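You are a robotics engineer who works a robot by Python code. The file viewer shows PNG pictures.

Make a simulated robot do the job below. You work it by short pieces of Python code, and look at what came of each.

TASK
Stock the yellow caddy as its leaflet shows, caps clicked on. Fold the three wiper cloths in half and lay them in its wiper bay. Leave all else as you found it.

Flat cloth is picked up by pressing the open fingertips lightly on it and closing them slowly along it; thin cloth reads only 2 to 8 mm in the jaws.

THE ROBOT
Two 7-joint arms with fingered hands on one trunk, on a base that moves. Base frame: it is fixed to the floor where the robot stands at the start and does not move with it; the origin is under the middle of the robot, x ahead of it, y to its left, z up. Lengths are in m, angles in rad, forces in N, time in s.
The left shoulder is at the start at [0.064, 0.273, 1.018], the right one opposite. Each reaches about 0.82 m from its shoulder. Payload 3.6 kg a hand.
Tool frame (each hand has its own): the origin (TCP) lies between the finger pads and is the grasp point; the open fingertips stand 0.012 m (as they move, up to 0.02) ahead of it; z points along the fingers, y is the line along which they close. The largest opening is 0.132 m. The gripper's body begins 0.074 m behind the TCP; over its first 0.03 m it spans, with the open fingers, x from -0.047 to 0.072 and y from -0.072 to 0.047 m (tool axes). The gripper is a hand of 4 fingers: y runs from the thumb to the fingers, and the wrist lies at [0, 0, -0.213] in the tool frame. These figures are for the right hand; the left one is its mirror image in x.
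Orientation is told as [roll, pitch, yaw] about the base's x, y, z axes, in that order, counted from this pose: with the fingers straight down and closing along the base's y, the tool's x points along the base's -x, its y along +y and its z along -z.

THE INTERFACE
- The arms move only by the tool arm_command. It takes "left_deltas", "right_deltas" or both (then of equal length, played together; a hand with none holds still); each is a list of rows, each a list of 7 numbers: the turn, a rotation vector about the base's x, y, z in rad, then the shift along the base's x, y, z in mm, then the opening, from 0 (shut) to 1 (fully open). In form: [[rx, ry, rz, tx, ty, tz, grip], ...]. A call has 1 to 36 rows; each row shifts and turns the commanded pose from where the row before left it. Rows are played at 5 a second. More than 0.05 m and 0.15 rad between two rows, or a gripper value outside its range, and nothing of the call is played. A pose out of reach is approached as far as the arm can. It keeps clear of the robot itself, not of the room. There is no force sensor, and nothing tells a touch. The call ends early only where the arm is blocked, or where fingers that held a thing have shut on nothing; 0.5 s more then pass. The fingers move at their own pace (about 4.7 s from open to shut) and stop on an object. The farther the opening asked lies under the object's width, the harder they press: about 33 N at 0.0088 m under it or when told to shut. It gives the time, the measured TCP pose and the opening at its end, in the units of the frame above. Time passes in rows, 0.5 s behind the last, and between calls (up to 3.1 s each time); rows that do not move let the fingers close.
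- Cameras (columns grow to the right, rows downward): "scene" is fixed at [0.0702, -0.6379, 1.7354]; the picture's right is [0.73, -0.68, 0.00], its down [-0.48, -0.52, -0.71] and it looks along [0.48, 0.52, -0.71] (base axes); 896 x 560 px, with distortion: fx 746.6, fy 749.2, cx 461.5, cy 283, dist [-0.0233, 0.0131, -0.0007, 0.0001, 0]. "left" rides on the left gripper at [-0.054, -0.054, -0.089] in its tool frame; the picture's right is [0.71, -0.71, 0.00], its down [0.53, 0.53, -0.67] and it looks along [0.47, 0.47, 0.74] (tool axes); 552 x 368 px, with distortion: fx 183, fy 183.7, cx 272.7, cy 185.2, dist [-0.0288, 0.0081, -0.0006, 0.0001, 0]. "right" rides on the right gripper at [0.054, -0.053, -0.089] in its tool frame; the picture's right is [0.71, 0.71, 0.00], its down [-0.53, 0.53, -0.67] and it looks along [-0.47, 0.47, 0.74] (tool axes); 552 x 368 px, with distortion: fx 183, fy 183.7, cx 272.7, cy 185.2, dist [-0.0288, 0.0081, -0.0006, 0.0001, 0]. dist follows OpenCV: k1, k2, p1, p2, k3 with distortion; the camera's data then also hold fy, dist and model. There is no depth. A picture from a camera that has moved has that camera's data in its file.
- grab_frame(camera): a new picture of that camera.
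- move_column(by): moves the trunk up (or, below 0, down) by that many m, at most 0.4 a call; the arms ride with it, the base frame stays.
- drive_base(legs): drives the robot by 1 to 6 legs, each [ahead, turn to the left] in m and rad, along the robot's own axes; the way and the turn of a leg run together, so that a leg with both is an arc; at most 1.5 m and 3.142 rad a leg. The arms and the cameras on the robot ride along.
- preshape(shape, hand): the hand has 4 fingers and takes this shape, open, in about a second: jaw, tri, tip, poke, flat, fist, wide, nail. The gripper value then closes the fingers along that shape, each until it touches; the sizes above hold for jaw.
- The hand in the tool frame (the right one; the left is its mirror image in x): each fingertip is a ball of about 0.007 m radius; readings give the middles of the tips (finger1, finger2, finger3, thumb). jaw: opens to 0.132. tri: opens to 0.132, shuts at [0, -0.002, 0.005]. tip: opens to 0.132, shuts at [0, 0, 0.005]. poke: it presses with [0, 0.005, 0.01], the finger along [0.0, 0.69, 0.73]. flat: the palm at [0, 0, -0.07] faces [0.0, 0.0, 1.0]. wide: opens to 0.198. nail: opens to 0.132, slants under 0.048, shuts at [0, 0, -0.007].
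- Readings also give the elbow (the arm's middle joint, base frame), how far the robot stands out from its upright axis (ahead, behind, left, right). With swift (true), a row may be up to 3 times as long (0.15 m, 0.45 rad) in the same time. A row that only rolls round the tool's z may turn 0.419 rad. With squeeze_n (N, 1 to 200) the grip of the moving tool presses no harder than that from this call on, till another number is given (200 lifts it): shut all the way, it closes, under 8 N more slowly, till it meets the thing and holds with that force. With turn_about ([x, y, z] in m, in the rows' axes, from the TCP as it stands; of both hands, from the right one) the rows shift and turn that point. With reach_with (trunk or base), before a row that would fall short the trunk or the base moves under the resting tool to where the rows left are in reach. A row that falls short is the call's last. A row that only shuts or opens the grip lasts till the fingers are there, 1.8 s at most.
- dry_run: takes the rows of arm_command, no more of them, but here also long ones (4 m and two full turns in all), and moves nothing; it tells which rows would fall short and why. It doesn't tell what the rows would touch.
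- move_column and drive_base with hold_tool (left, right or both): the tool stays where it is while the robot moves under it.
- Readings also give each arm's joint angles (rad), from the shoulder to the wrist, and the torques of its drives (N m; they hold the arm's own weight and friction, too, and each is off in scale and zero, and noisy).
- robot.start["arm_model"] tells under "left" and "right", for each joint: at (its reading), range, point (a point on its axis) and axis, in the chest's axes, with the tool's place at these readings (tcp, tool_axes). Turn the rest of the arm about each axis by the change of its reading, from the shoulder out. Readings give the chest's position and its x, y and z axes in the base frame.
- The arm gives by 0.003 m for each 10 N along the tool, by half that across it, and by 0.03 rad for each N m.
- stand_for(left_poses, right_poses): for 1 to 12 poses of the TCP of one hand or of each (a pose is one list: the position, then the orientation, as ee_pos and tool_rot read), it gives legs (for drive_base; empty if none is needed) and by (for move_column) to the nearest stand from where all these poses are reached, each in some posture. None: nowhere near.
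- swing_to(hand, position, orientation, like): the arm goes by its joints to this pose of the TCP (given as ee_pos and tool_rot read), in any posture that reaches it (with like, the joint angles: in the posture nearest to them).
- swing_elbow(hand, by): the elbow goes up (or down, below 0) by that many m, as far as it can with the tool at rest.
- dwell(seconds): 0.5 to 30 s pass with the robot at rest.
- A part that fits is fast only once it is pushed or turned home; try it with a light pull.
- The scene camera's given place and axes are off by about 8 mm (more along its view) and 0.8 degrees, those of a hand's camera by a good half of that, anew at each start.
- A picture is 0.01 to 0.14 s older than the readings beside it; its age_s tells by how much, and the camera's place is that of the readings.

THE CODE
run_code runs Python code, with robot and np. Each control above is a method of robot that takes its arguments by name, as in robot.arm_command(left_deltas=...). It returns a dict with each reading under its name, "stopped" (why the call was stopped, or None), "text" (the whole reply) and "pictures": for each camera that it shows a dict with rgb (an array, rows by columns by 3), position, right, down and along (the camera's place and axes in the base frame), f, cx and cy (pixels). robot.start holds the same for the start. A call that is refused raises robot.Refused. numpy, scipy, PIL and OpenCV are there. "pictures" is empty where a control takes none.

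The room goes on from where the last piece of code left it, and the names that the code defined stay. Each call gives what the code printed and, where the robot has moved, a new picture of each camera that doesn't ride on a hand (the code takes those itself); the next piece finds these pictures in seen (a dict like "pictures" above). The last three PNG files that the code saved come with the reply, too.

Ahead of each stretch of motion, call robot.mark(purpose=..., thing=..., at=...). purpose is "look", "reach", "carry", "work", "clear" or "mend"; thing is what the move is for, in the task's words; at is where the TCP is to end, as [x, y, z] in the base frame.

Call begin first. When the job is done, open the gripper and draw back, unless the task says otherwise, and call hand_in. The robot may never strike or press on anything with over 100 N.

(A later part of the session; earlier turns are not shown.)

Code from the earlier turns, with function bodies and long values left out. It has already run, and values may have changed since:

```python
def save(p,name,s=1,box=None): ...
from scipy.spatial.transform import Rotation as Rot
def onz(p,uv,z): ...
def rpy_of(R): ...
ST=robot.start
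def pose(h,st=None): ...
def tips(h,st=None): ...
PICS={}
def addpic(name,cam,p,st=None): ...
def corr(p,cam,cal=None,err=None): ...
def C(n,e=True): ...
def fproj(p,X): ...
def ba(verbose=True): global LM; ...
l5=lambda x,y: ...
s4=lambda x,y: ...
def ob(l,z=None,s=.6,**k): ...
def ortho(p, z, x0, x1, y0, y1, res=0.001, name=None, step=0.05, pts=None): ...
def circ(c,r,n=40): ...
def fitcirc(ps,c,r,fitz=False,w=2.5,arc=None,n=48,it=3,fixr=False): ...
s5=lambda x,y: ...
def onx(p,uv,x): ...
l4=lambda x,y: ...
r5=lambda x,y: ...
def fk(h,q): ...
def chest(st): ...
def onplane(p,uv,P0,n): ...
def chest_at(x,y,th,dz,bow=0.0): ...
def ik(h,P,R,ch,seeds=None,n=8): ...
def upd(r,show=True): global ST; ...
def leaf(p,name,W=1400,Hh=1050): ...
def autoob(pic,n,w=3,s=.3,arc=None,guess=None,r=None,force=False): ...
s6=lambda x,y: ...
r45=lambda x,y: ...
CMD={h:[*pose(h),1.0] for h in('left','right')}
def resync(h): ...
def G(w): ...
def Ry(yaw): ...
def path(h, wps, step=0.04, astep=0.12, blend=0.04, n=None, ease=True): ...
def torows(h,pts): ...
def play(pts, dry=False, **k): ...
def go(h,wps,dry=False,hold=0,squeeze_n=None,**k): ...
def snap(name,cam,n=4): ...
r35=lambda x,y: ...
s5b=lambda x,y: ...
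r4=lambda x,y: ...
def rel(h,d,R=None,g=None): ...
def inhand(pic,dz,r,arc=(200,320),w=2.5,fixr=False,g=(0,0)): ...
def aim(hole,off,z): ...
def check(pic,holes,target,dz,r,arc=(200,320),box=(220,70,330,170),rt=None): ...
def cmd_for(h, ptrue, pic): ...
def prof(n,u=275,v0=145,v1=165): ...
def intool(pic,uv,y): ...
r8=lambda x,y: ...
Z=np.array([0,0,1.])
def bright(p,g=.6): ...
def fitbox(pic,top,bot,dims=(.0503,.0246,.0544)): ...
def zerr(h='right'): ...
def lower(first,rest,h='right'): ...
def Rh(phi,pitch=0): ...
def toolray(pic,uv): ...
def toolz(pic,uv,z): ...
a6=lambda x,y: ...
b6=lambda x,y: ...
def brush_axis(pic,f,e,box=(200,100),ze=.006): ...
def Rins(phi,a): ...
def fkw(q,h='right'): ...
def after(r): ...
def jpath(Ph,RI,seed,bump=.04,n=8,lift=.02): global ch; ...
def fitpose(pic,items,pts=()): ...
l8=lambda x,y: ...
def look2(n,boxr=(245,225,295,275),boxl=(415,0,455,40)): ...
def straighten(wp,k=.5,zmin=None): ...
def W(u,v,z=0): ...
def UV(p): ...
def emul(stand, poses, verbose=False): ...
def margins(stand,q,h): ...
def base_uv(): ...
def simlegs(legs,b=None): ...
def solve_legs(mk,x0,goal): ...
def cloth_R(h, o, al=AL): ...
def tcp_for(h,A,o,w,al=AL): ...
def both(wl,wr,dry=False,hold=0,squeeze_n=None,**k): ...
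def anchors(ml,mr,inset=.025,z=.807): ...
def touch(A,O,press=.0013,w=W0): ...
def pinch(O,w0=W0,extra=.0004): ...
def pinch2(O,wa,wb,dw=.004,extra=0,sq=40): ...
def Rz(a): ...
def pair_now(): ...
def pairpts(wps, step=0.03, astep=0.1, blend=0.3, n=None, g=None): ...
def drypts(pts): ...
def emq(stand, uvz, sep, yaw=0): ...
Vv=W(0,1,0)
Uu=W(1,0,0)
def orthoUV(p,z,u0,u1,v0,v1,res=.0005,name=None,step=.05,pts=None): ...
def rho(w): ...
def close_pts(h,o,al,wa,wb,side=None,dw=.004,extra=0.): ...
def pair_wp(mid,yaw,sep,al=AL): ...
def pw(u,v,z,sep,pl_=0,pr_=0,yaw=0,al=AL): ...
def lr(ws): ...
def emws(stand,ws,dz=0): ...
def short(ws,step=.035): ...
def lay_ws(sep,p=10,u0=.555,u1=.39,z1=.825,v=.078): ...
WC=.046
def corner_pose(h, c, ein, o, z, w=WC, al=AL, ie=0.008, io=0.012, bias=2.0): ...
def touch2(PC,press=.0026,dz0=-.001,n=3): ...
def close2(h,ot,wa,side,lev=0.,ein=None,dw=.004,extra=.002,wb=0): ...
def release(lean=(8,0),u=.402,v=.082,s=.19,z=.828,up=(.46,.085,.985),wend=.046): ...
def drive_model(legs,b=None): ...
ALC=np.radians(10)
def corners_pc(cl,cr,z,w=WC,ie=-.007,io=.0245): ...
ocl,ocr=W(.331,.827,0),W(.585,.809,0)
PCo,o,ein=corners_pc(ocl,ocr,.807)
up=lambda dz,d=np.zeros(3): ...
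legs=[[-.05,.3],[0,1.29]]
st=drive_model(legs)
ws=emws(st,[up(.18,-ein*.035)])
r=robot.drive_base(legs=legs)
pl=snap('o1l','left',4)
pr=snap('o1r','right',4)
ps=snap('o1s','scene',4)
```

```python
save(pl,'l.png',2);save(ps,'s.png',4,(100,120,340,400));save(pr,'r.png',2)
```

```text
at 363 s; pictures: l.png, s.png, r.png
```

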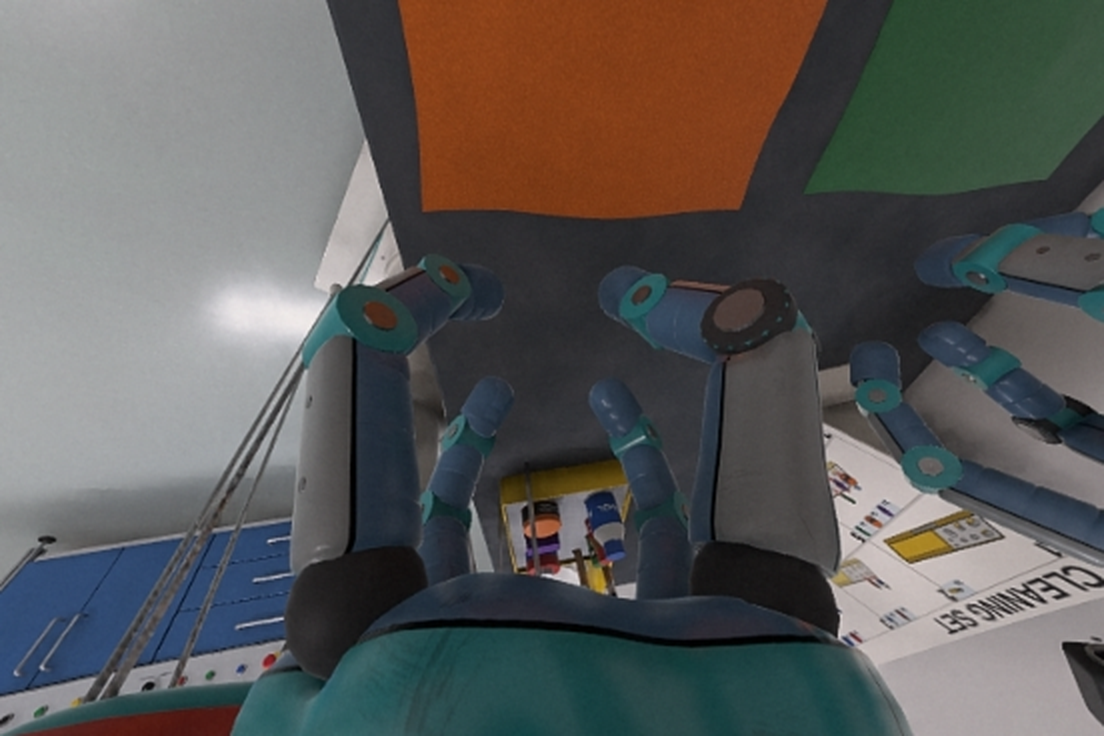

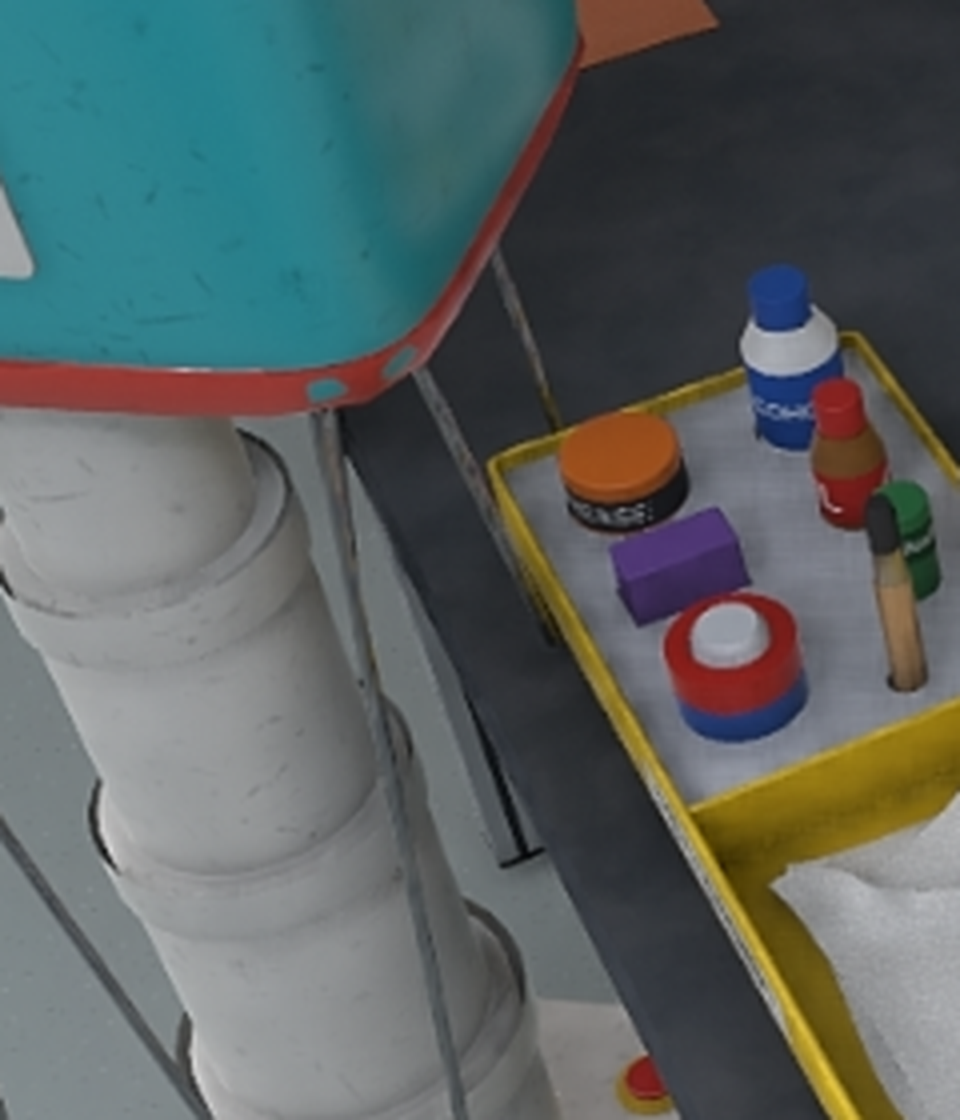

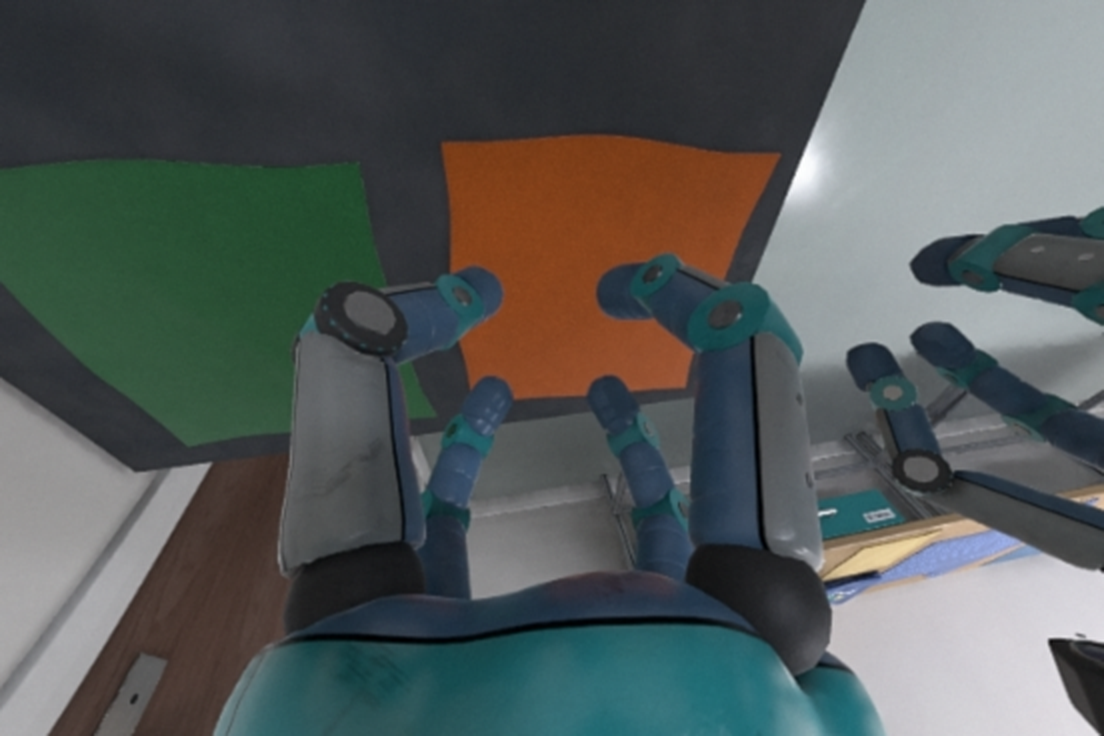

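```python
ocl,ocr=W(.345,.8175,0),W(.601,.7875,0)
PCo,o,ein=corners_pc(ocl,ocr,.807)
wp={h:[(PCo[h][0]+[0,0,.024],PCo[h][1],G(WC))] for h in PCo}
if both(wp['left']+[(PCo['left'][0]-[0,0,.006],)],wp['right']+[(PCo['right'][0]-[0,0,.006],)],dry=True):
    robot.mark(purpose='reach',thing='orange wiper cloth',at=PCo['right'][0].tolist())
    both(wp['left'],wp['right'],step=.032);print(ST['right_elbow'],UV(np.array(ST['right_elbow'])))
    pl=snap('o2l','left',3);pr=snap('o2r','right',3);T8=np.vstack([tips('left'),tips('right')])
    orthoUV(pl,.801,.31,.45,.76,.90,.0002,'l.png',pts=T8,step=.02);orthoUV(pr,.801,.50,.64,.74,.88,.0002,'r.png',pts=T8,step=.02)
    print([UV(t) for t in T8])
```

```text
6 ['every row is in reach']
left t 365.5 at [0.5569 0.7227 0.8405] err mm [-0.4 -1.9  0.9] rot err [ 0.006  0.002 -0.001] w 0.0454 q [ 1.29  0.58 -1.71  1.82 -2.03  1.    1.44]
right t 365.5 at [0.7153 0.6674 0.8413] err mm [-1.6 -2.5  1.7] rot err [ 0.003  0.001 -0.004] w 0.0445 q [ 1.1   0.41 -1.27  1.24  1.36 -1.28 -0.37]
[0.7569, 0.3721, 1.1218] [0.6607 0.5242 1.1218]
[array([0.3742, 0.8469, 0.8326]), array([0.3698, 0.8065, 0.8321]), array([0.4094, 0.8008, 0.8392]), array([0.4145, 0.8423, 0.8395]), array([0.5336, 0.7859, 0.8402]), array([0.5393, 0.8263, 0.8404]), array([0.5789, 0.8224, 0.8333]), array([0.5734, 0.7815, 0.8332])]
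at 366 s; pictures: scene, l.png, r.png
```

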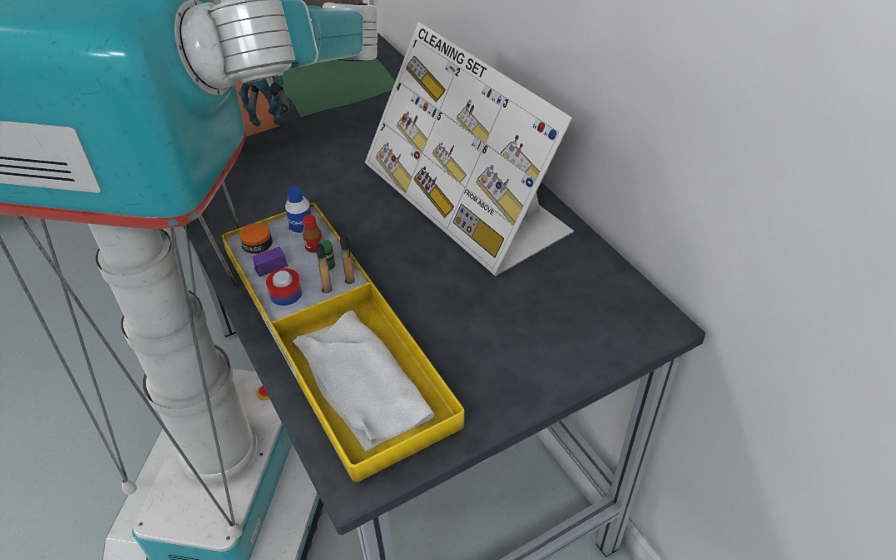

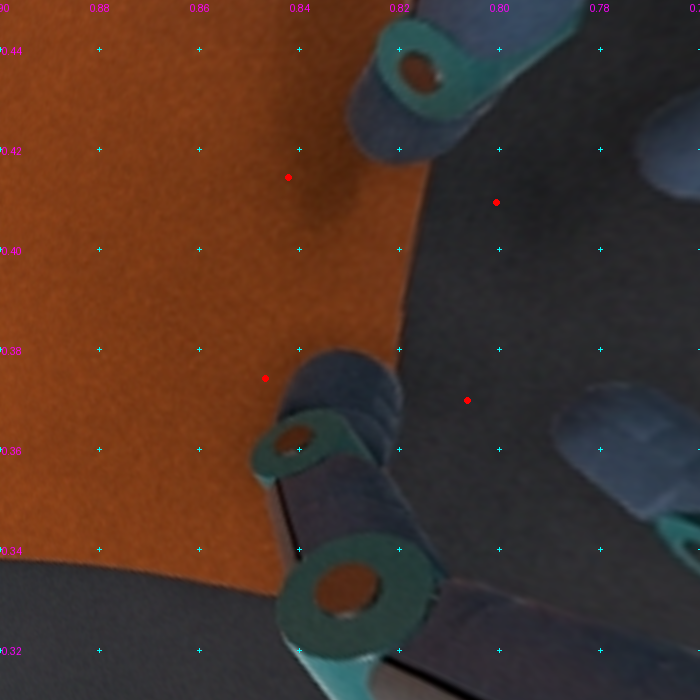

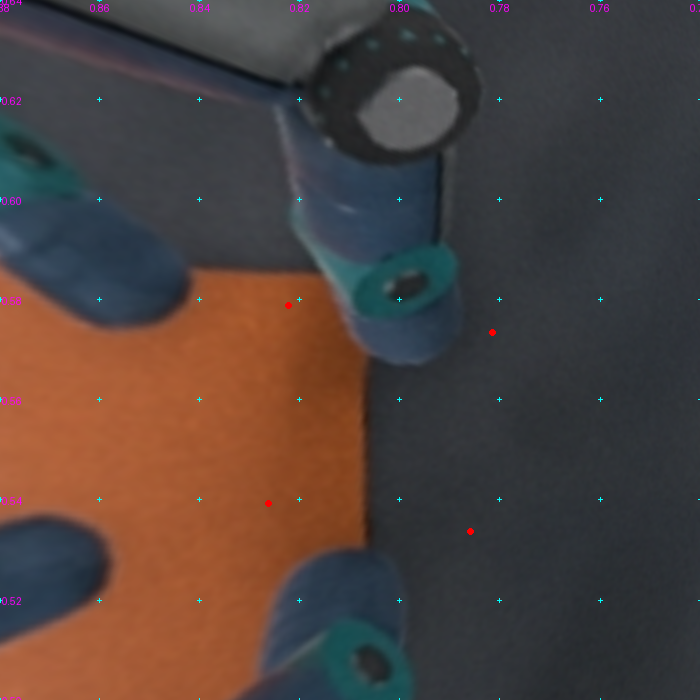

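```python
s0=PICS['o1l']['st'];s1=PICS['o2l']['st']
for s_ in(s0,s1): print(s_['t'],s_['robot x, y, heading'],s_['chest position'],s_['chest axes'])
print(base_uv())
for n in('o1l','o1r','o2l'): print({k:v for k,v in PICS[n].items() if k not in('rgb','st','p')} if n=='o1l' else '')
```

```text
363.1 [0.2993, 0.428, 0.662] [0.3054, 0.4349, 1.2391] [[0.7885, 0.615, -0.0112], [-0.615, 0.7885, -0.0004], [0.0086, 0.0072, 0.9999]]
365.5 [0.3005, 0.4316, 0.66] [0.3044, 0.4325, 1.2385] [[0.7881, 0.6155, -0.0088], [-0.6156, 0.7881, 0.0], [0.007, 0.0054, 1.0]]
[ 0.2021  0.4855 50.0652]
{'cam': 'left', 'pose': (array([0.5689, 0.7222, 0.9944]), array([[ 0.4734, -0.865 ,  0.1663],
       [-0.8724, -0.4865, -0.0471],
       [ 0.1217, -0.1228, -0.9849]]))}
at 366 s; pictures: none, as the robot has not moved
```

```python
def dirv(a): return Uu*np.cos(np.radians(a))+Vv*np.sin(np.radians(a))
EIN={'left':dirv(81.5),'right':dirv(89)}
OO={'left':dirv(171.5),'right':dirv(-1)}
CN={'left':W(.328,.8265,0),'right':W(.5845,.8065,0)}
ZT={'left':.8085,'right':.807}
PC={h:corner_pose(h,CN[h],EIN[h],OO[h],ZT[h],WC,ALC,-.007,.0245,.3) for h in CN}
robot.mark(purpose='reach',thing='orange wiper cloth',at=PC['right'][0].tolist())
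E0={h:(pose(h)[0]-CMD[h][0]) for h in PC}
play({h:path(h,[(PC[h][0]-E0[h]+[0,0,.009],PC[h][1]),(PC[h][0]-E0[h]-[0,0,.002],)],n=5,blend=.004) for h in PC})
for h in PC: print(h,round((zerr(h)-E0[h][2])*1000,1),[UV(t) for t in tips(h)])
pl=snap('o3l','left',3);pr=snap('o3r','right',3);T8=np.vstack([tips('left'),tips('right')])
orthoUV(pl,.801,.31,.45,.76,.90,.0002,'l.png',pts=T8,step=.02);orthoUV(pr,.801,.50,.64,.74,.88,.0002,'r.png',pts=T8,step=.02)
```

```text
left t 367.0 at [0.5417 0.7365 0.817 ] err mm [-1.3 -1.   2.8] rot err [ 0.004 -0.002 -0.003] w 0.0458 q [ 1.23  0.61 -1.74  1.81 -2.08  0.95  1.38]
right t 367.0 at [0.7019 0.6885 0.8156] err mm [-1.9 -2.1  3.7] rot err [ 0.003 -0.003  0.002] w 0.0451 q [ 1.12  0.29 -1.32  1.05  1.38 -1.24 -0.52]
left 1.9 [array([0.3572, 0.8577, 0.809 ]), array([0.3515, 0.8174, 0.8085]), array([0.3909, 0.8104, 0.8158]), array([0.3973, 0.8518, 0.8161])]
right 2.0 [array([0.5181, 0.8013, 0.8144]), array([0.5195, 0.8421, 0.8146]), array([0.5593, 0.8423, 0.8077]), array([0.5582, 0.8011, 0.8076])]
at 367 s; pictures: scene, l.png, r.png
```

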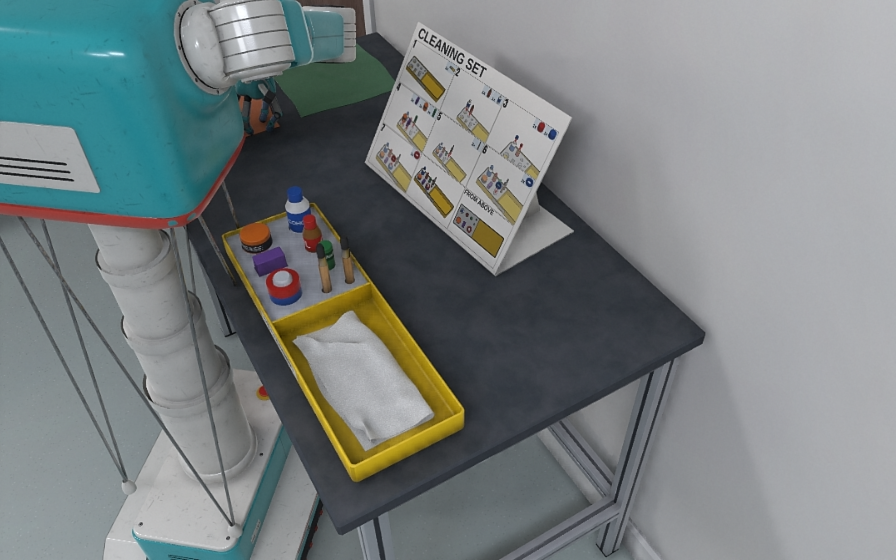

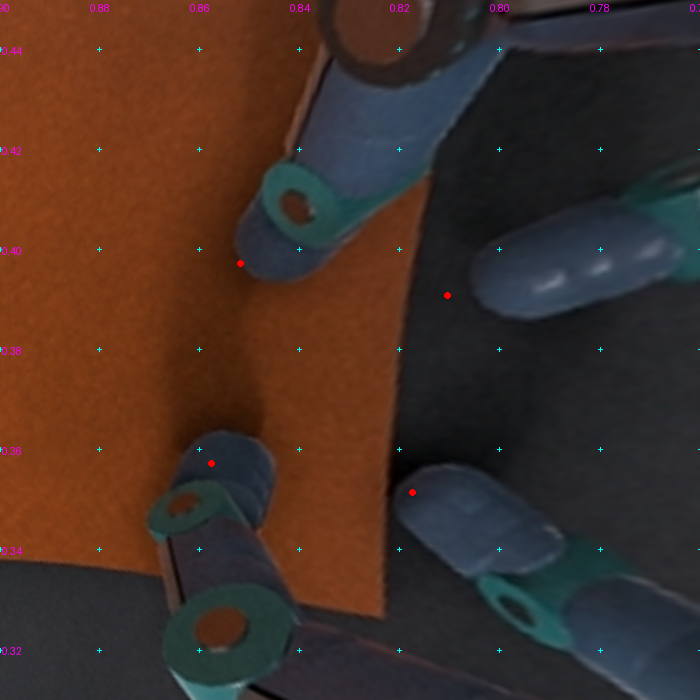

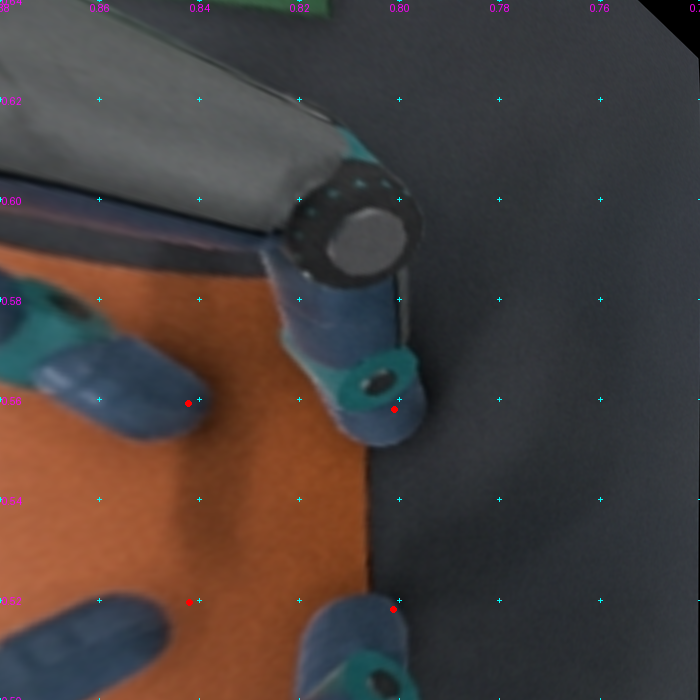

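```python
for h in PC: CMD[h][0]=CMD[h][0].copy()
pts={h:[(p-[0,0,.0005],R,g) for p,R,g in close2(h,PC[h][2],WC,EIN[h],extra=.001)] for h in PC}
play(pts,squeeze_n=20)
for h in PC: print(h,ST[h+'_fingertips'],UV(pose(h)[0]))
pr=snap('o4r','right',2);save(pr,'r.png',2);pl=snap('o4l','left',2);save(pl,'l.png',2)
```

```text
left t 369.6 at [0.5331 0.7529 0.8121] err mm [-2.1 -2.3  1.8] rot err [ 0.003 -0.002 -0.005] w 0.0122 q [ 1.22  0.66 -1.75  1.81 -2.08  0.92  1.34]
right t 369.6 at [0.7183 0.6987 0.8149] err mm [-1.9 -2.2  6.9] rot err [ 0.    -0.002 -0.   ] w 0.0 q [ 1.13  0.24 -1.3   0.91  1.4  -1.25 -0.62]
left [[-0.0065, 0.0004, 0.0015], [-0.0002, 0.0071, 0.0025], [0.0055, 0.0002, 0.0014], [0.0003, -0.0051, 0.0006]] [0.3612 0.8489 0.8121]
right [[0.0073, -0.0004, 0.0084], [0.0, 0.009, 0.0082], [-0.005, -0.0005, 0.0073], [0.0, -0.0104, 0.0059]] [0.5537 0.8352 0.8149]
at 370 s; pictures: scene, r.png, l.png
```

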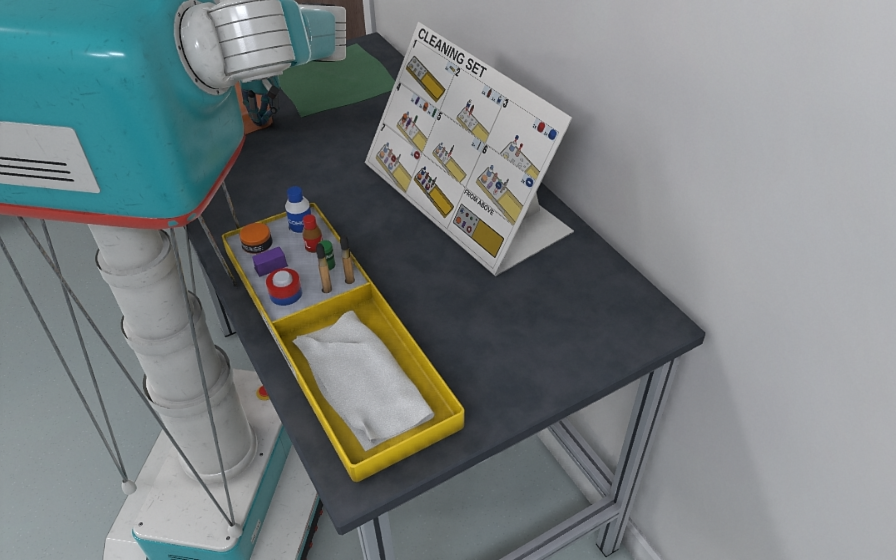

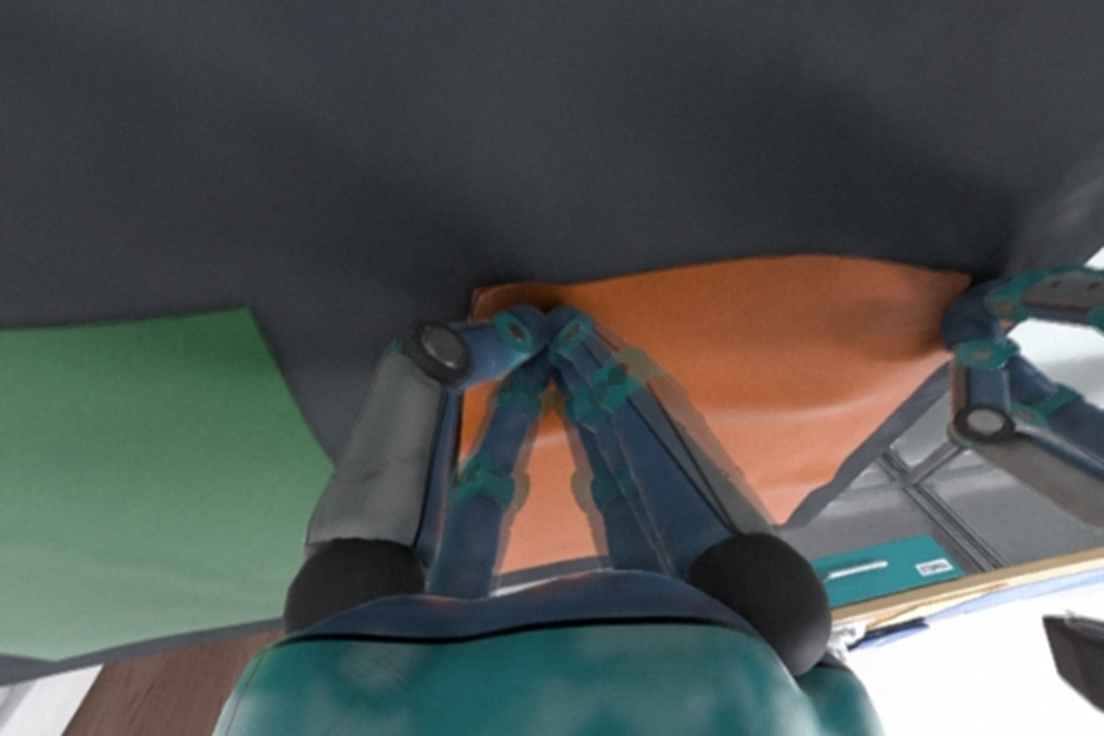

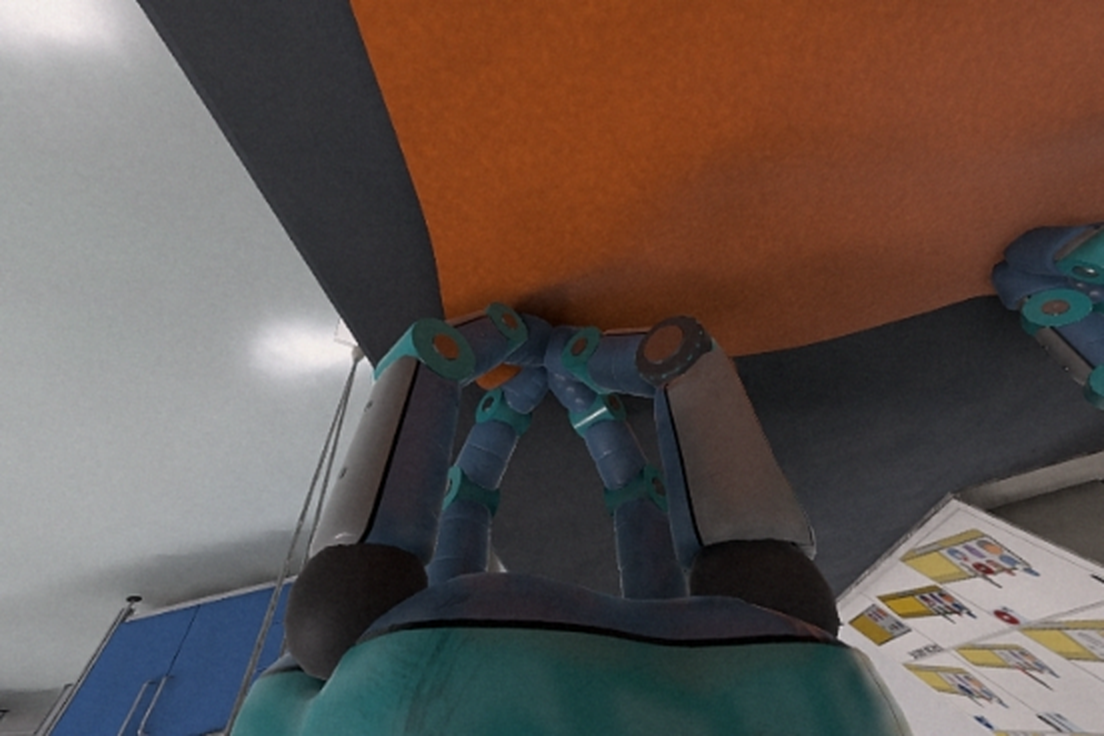

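```python
h='right';T,R,ot=PC[h]
robot.mark(purpose='mend',thing='orange wiper cloth',at=T.tolist())
p0,R0=CMD[h][:2];p1=np.r_[p0[:2],.8225];T1=T-E0[h]+EIN[h]*.008+[0,0,.012]
pts=[(p1,R0,G(.004))]+[(p1*(1-f)+f*T1,R0,G(.004+f*(WC-.004))) for f in np.linspace(0,1,9)[1:]]
play({h:pts});print([UV(t) for t in tips(h)],ST['left_gripper_width'])
pr=snap('o5r','right',3);orthoUV(pr,.801,.50,.64,.76,.90,.0002,'r.png',pts=tips(h),step=.02);save(pr,'l.png',2)
pl=snap('o5l','left',3);orthoUV(pl,.801,.32,.64,.76,.92,.0004,'s.png',pts=tips(h),step=.02)
```

```text
right t 372.2 at [0.7045 0.6966 0.8278] err mm [-1.1 -1.8  1.9] rot err [ 0.002 -0.001 -0.   ] w 0.0454 q [ 1.14  0.28 -1.3   1.03  1.39 -1.26 -0.53]
[array([0.5193, 0.8104, 0.8267]), array([0.52  , 0.8515, 0.8265]), array([0.5597, 0.8505, 0.8197]), array([0.5596, 0.8097, 0.819 ])] 0.0125
at 372 s; pictures: scene, r.png, l.png, s.png
```

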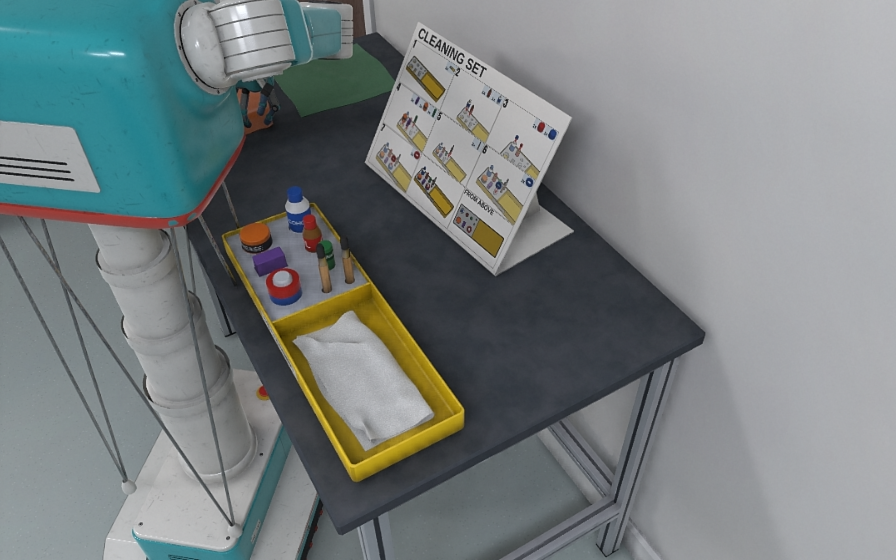

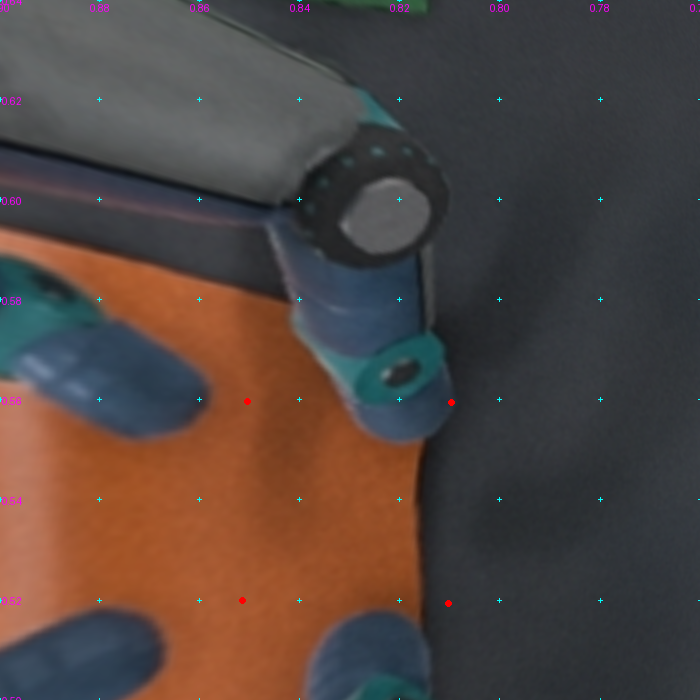

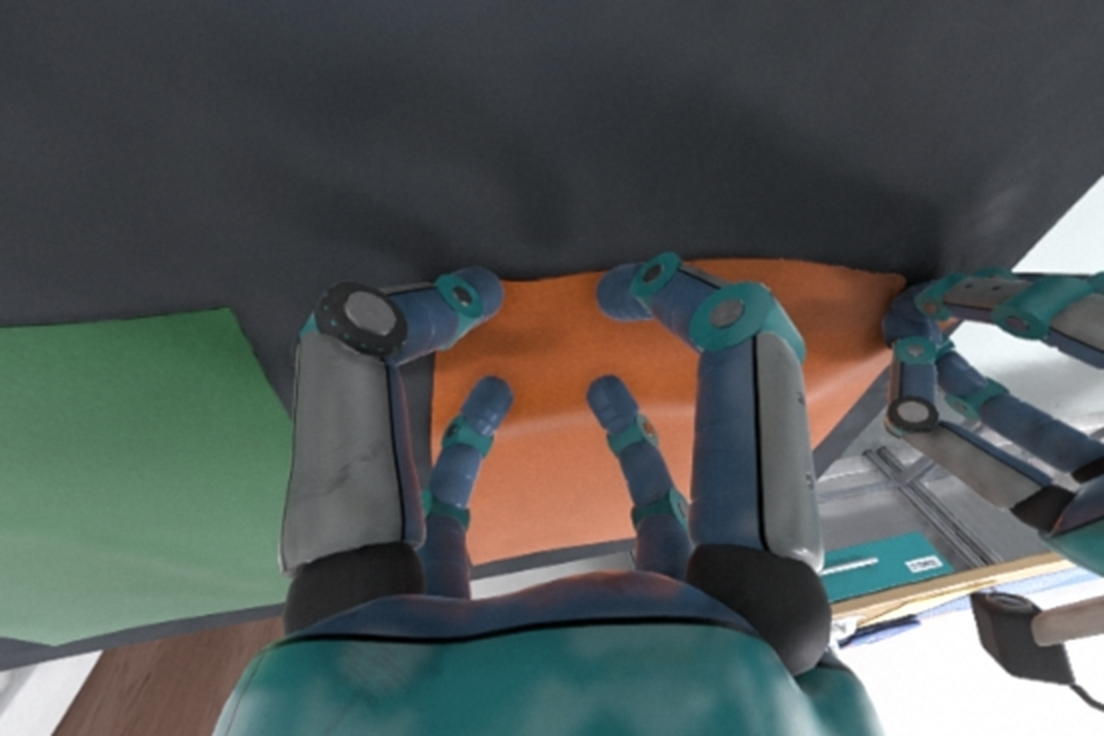

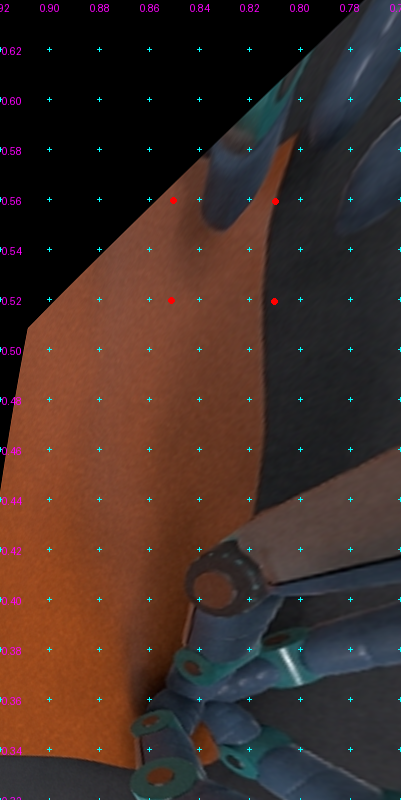

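```python
h='right';EIN[h]=dirv(81);OO[h]=dirv(-9)
PC[h]=corner_pose(h,W(.574,.8125,0),EIN[h],OO[h],.8075,WC,np.radians(11),-.007,.0245,.3);T,R,ot=PC[h]
e=pose(h)[0]-CMD[h][0]
go(h,[(T-e+[0,0,.007],R),(T-e-[0,0,.003],)],n=4,blend=.003)
print(round((zerr(h)-e[2])*1000,1),[UV(t) for t in tips(h)])
pr=snap('o6r','right',2);orthoUV(pr,.801,.50,.64,.76,.90,.0002,'l.png',pts=tips(h),step=.02)
play({h:close2(h,ot,WC,EIN[h],wb=.026,extra=.001)},squeeze_n=20)
print(ST['right_fingertips'],[UV(t) for t in tips(h)])
pr=snap('o7r','right',2);save(pr,'r.png',4,(180,70,420,260))
```

```text
right t 373.4 at [0.6967 0.7013 0.8155] err mm [-1.6 -2.   3.9] rot err [-0.002 -0.006  0.   ] w 0.0461 q [ 1.11  0.25 -1.29  1.02  1.36 -1.23 -0.4 ]
2.0 [array([0.5081, 0.8165, 0.8147]), array([0.5144, 0.8576, 0.8145]), array([0.5536, 0.8506, 0.8071]), array([0.5478, 0.8102, 0.8065])]
right t 374.9 at [0.7058 0.7047 0.8123] err mm [-1.5 -2.7  2.8] rot err [-0.003 -0.004  0.002] w 0.0234 q [ 1.11  0.23 -1.28  0.95  1.37 -1.23 -0.45]
[[0.0114, -0.0002, 0.0016], [-0.0004, 0.012, 0.0025], [-0.0122, -0.0009, 0.004], [-0.0004, -0.015, 0.0032]] [array([0.531 , 0.8316, 0.8122]), array([0.5331, 0.8484, 0.8114]), array([0.5497, 0.845 , 0.8067]), array([0.5486, 0.8267, 0.8071])]
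at 375 s; pictures: scene, l.png, r.png
```

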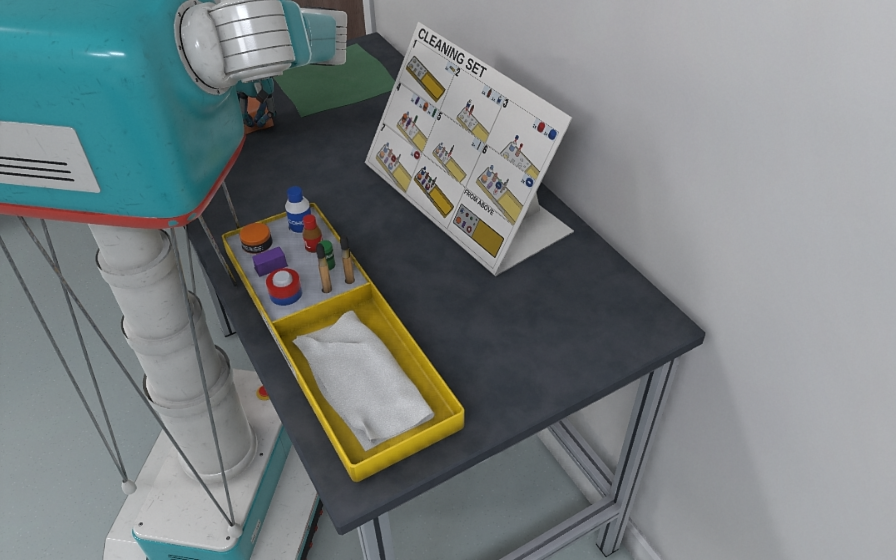

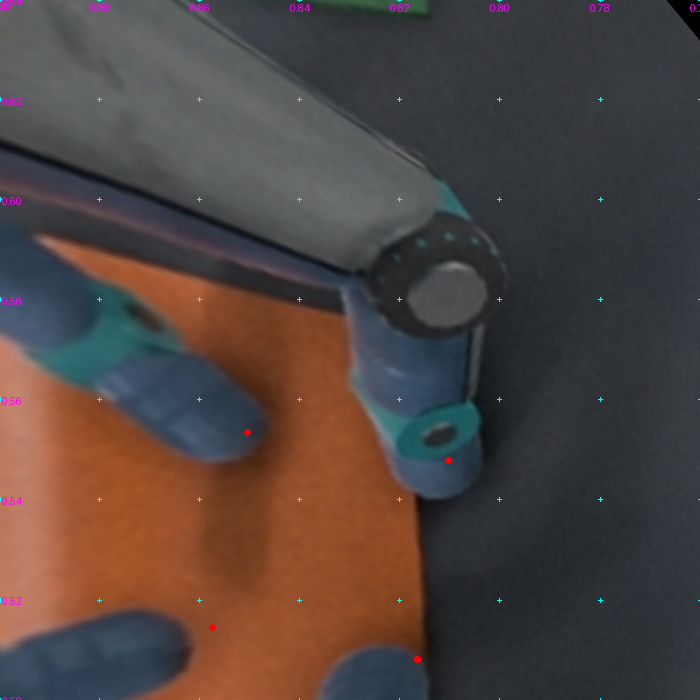

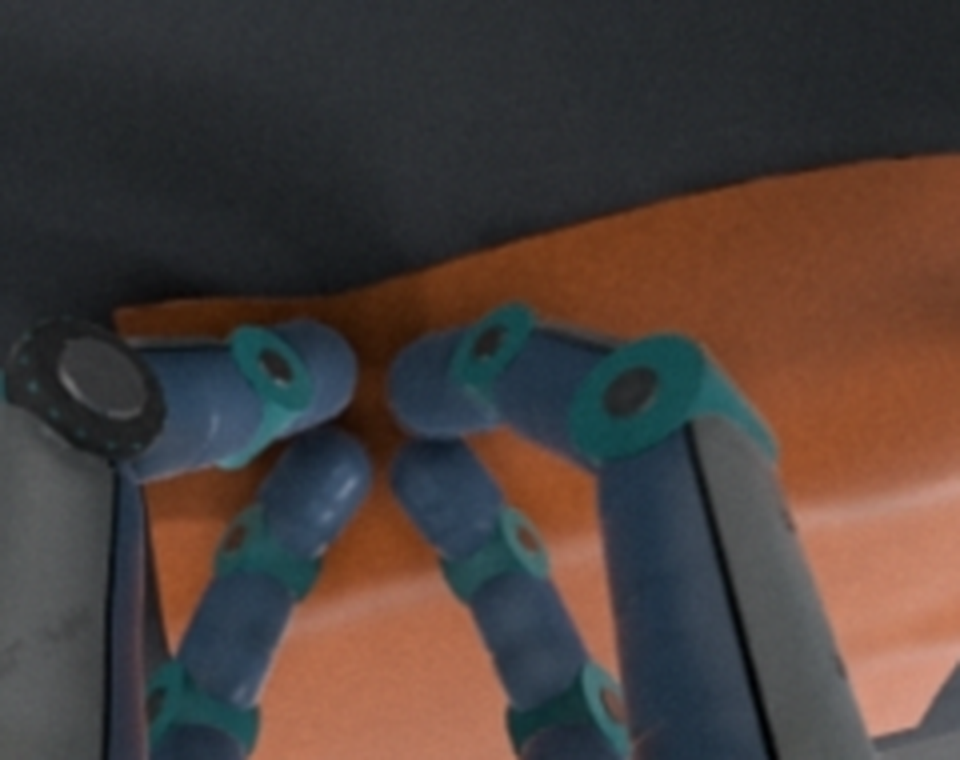

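```python
pr=snap('o8r','right',8);pl=snap('o8l','left',8)
for px in[(300,297),(115,308),(500,245)]: print(UV(onz(pr,(180+px[0]/4,70+px[1]/4),.802)))
q=dict(pr);q['rgb']=np.clip(pr['rgb'].astype(float)*1.8,0,255).astype(np.uint8);save(q,'r.png',9,(215,120,325,215))
q=dict(pl);q['rgb']=np.clip(pl['rgb'].astype(float)*1.6,0,255).astype(np.uint8);save(q,'l.png',8,(430,80,552,200))
```

```text
[0.5459 0.8173 0.802 ]
[0.5717 0.8121 0.802 ]
[0.5152 0.8166 0.802 ]
at 375 s; pictures: r.png, l.png
```

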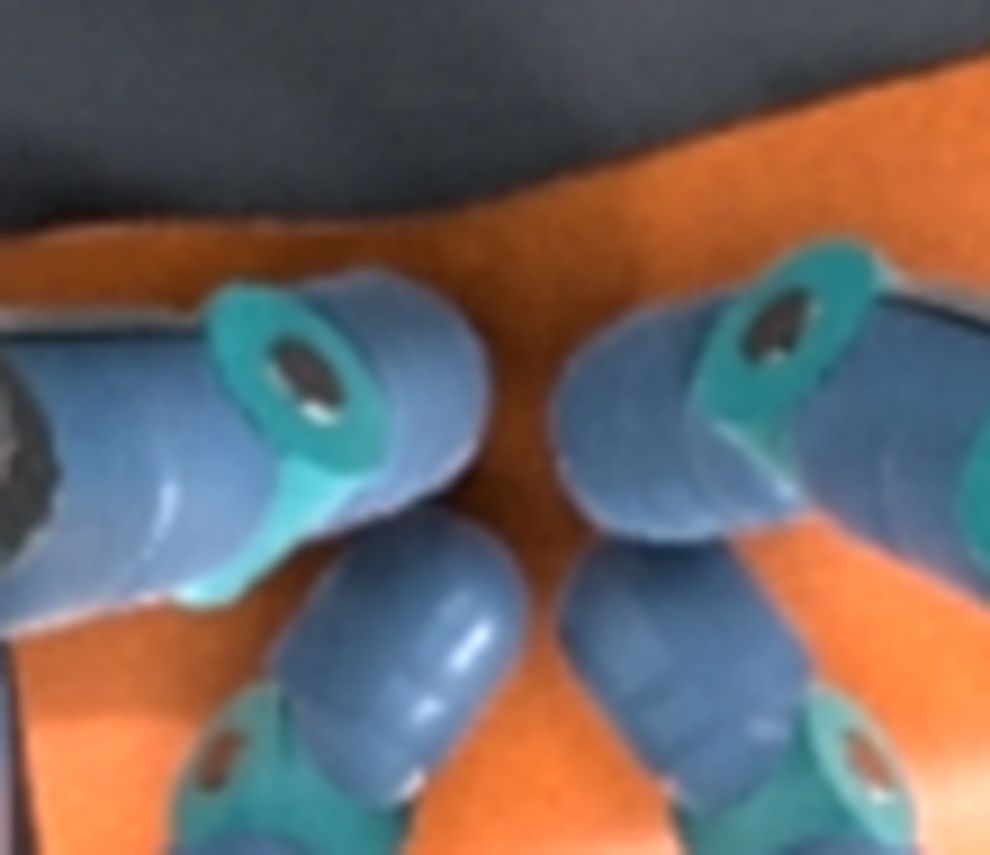

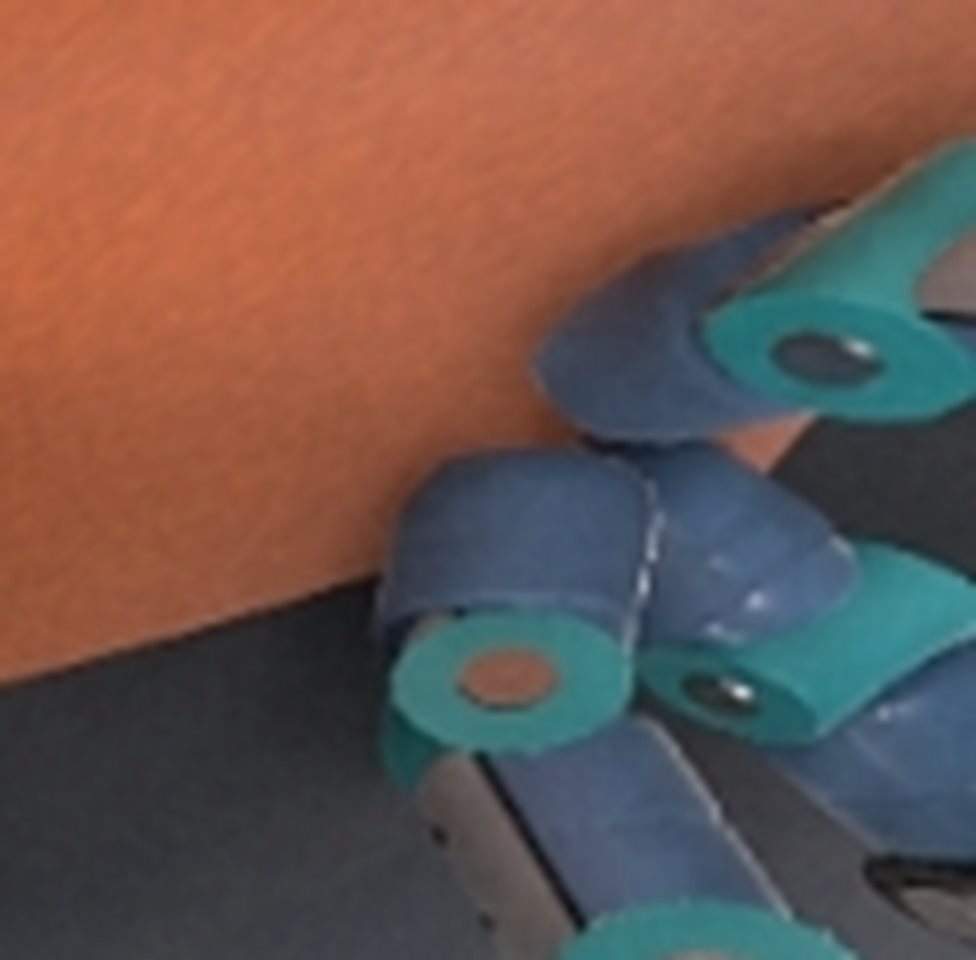

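```python
h='right';W2=.07
PC[h]=corner_pose(h,W(.572,.8125,0),EIN[h],OO[h],.8075,W2,np.radians(9),-.008,.026,1.2);T,R,ot=PC[h]
e=np.array([-.0012,-.0019,.0019])
robot.mark(purpose='mend',thing='orange wiper cloth',at=T.tolist())
p0,R0=CMD[h][:2];p1=np.r_[p0[:2],.820];T1=T-e+[0,0,.008];rv=Rot.from_matrix(R@R0.T).as_rotvec()
pts=[(p1,R0,G(.028))]+[(p1*(1-f)+f*T1,Rot.from_rotvec(rv*f).as_matrix()@R0,G(.028+f*(W2-.028))) for f in np.linspace(0,1,9)[1:]]
pts+=[(T-e+[0,0,.003],R,G(W2)),(T-e-[0,0,.0008],R,G(W2))]
play({h:pts});print(round((zerr(h)-e[2])*1000,1),[UV(t) for t in tips(h)],ST['left_gripper_width'])
pr=snap('o9r','right',3);orthoUV(pr,.801,.49,.63,.77,.91,.0002,'r.png',pts=tips(h),step=.02)
```

```text
right t 377.6 at [0.6883 0.7128 0.8167] err mm [-1.2 -1.5  2.3] rot err [ 0.001 -0.001  0.002] w 0.0694 q [ 1.12  0.22 -1.29  1.    1.32 -1.23 -0.36]
0.4 [array([0.4872, 0.8184, 0.8154]), array([0.497 , 0.8757, 0.8179]), array([0.5541, 0.8674, 0.8076]), array([0.5455, 0.8089, 0.8069])] 0.0125
at 378 s; pictures: scene, r.png
```

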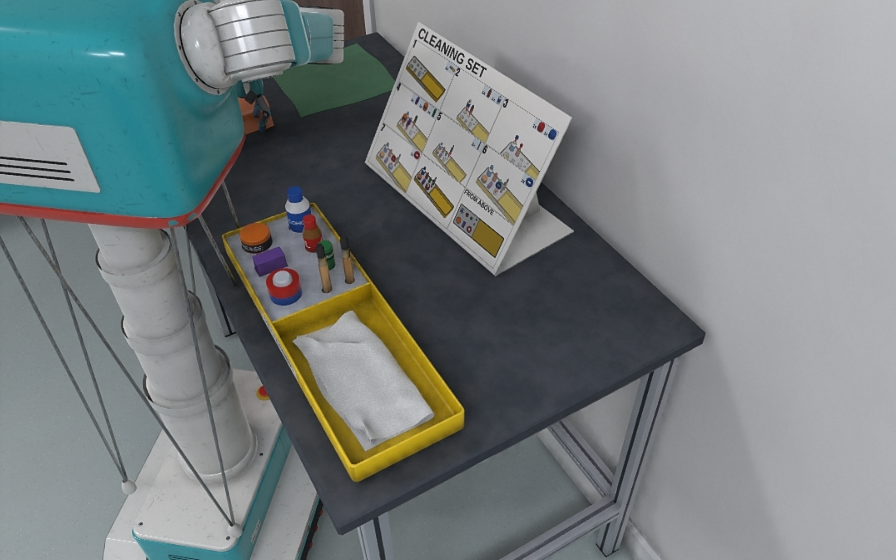

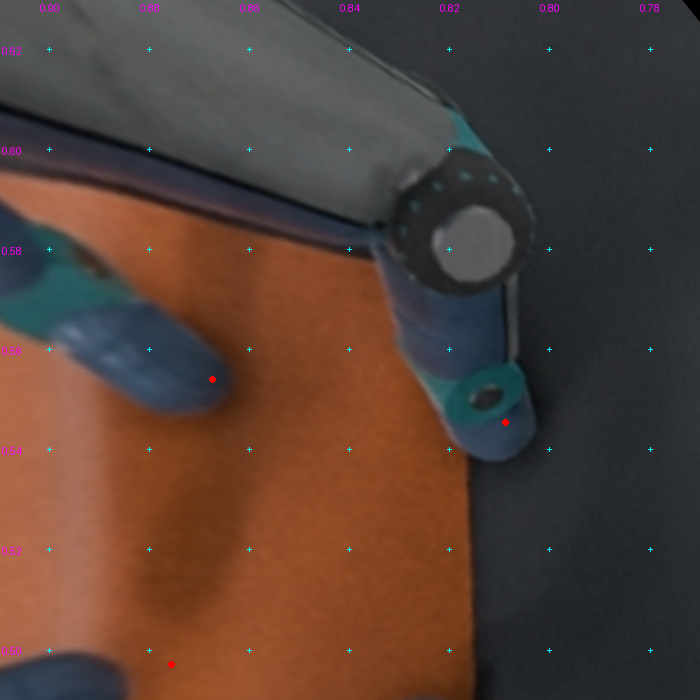

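```python
pts=[(p-[0,0,.0008],R,g) for p,R,g in close2(h,ot,W2,EIN[h],wb=.046,dw=.003,extra=0)]
play({h:pts},squeeze_n=6)
print(ST['right_fingertips'],[UV(t) for t in tips(h)])
pr=snap('o10r','right',3);orthoUV(pr,.801,.49,.63,.77,.91,.0002,'r.png',pts=tips(h),step=.02);save(pr,'l.png',4,(160,70,420,260))
```

```text
right t 379.6 at [0.6994 0.7176 0.8135] err mm [-1.  -1.6  1.2] rot err [ 0.001 -0.001  0.002] w 0.0403 q [ 1.13  0.19 -1.28  0.92  1.33 -1.22 -0.42]
[[0.021, -0.0009, 0.0032], [-0.0003, 0.0212, 0.0029], [-0.02, -0.0003, 0.003], [0.0003, -0.0248, 0.0039]] [array([0.5145, 0.8366, 0.8122]), array([0.5187, 0.867 , 0.8133]), array([0.5469, 0.8614, 0.8086]), array([0.5448, 0.8297, 0.8065])]
at 380 s; pictures: scene, r.png, l.png
```

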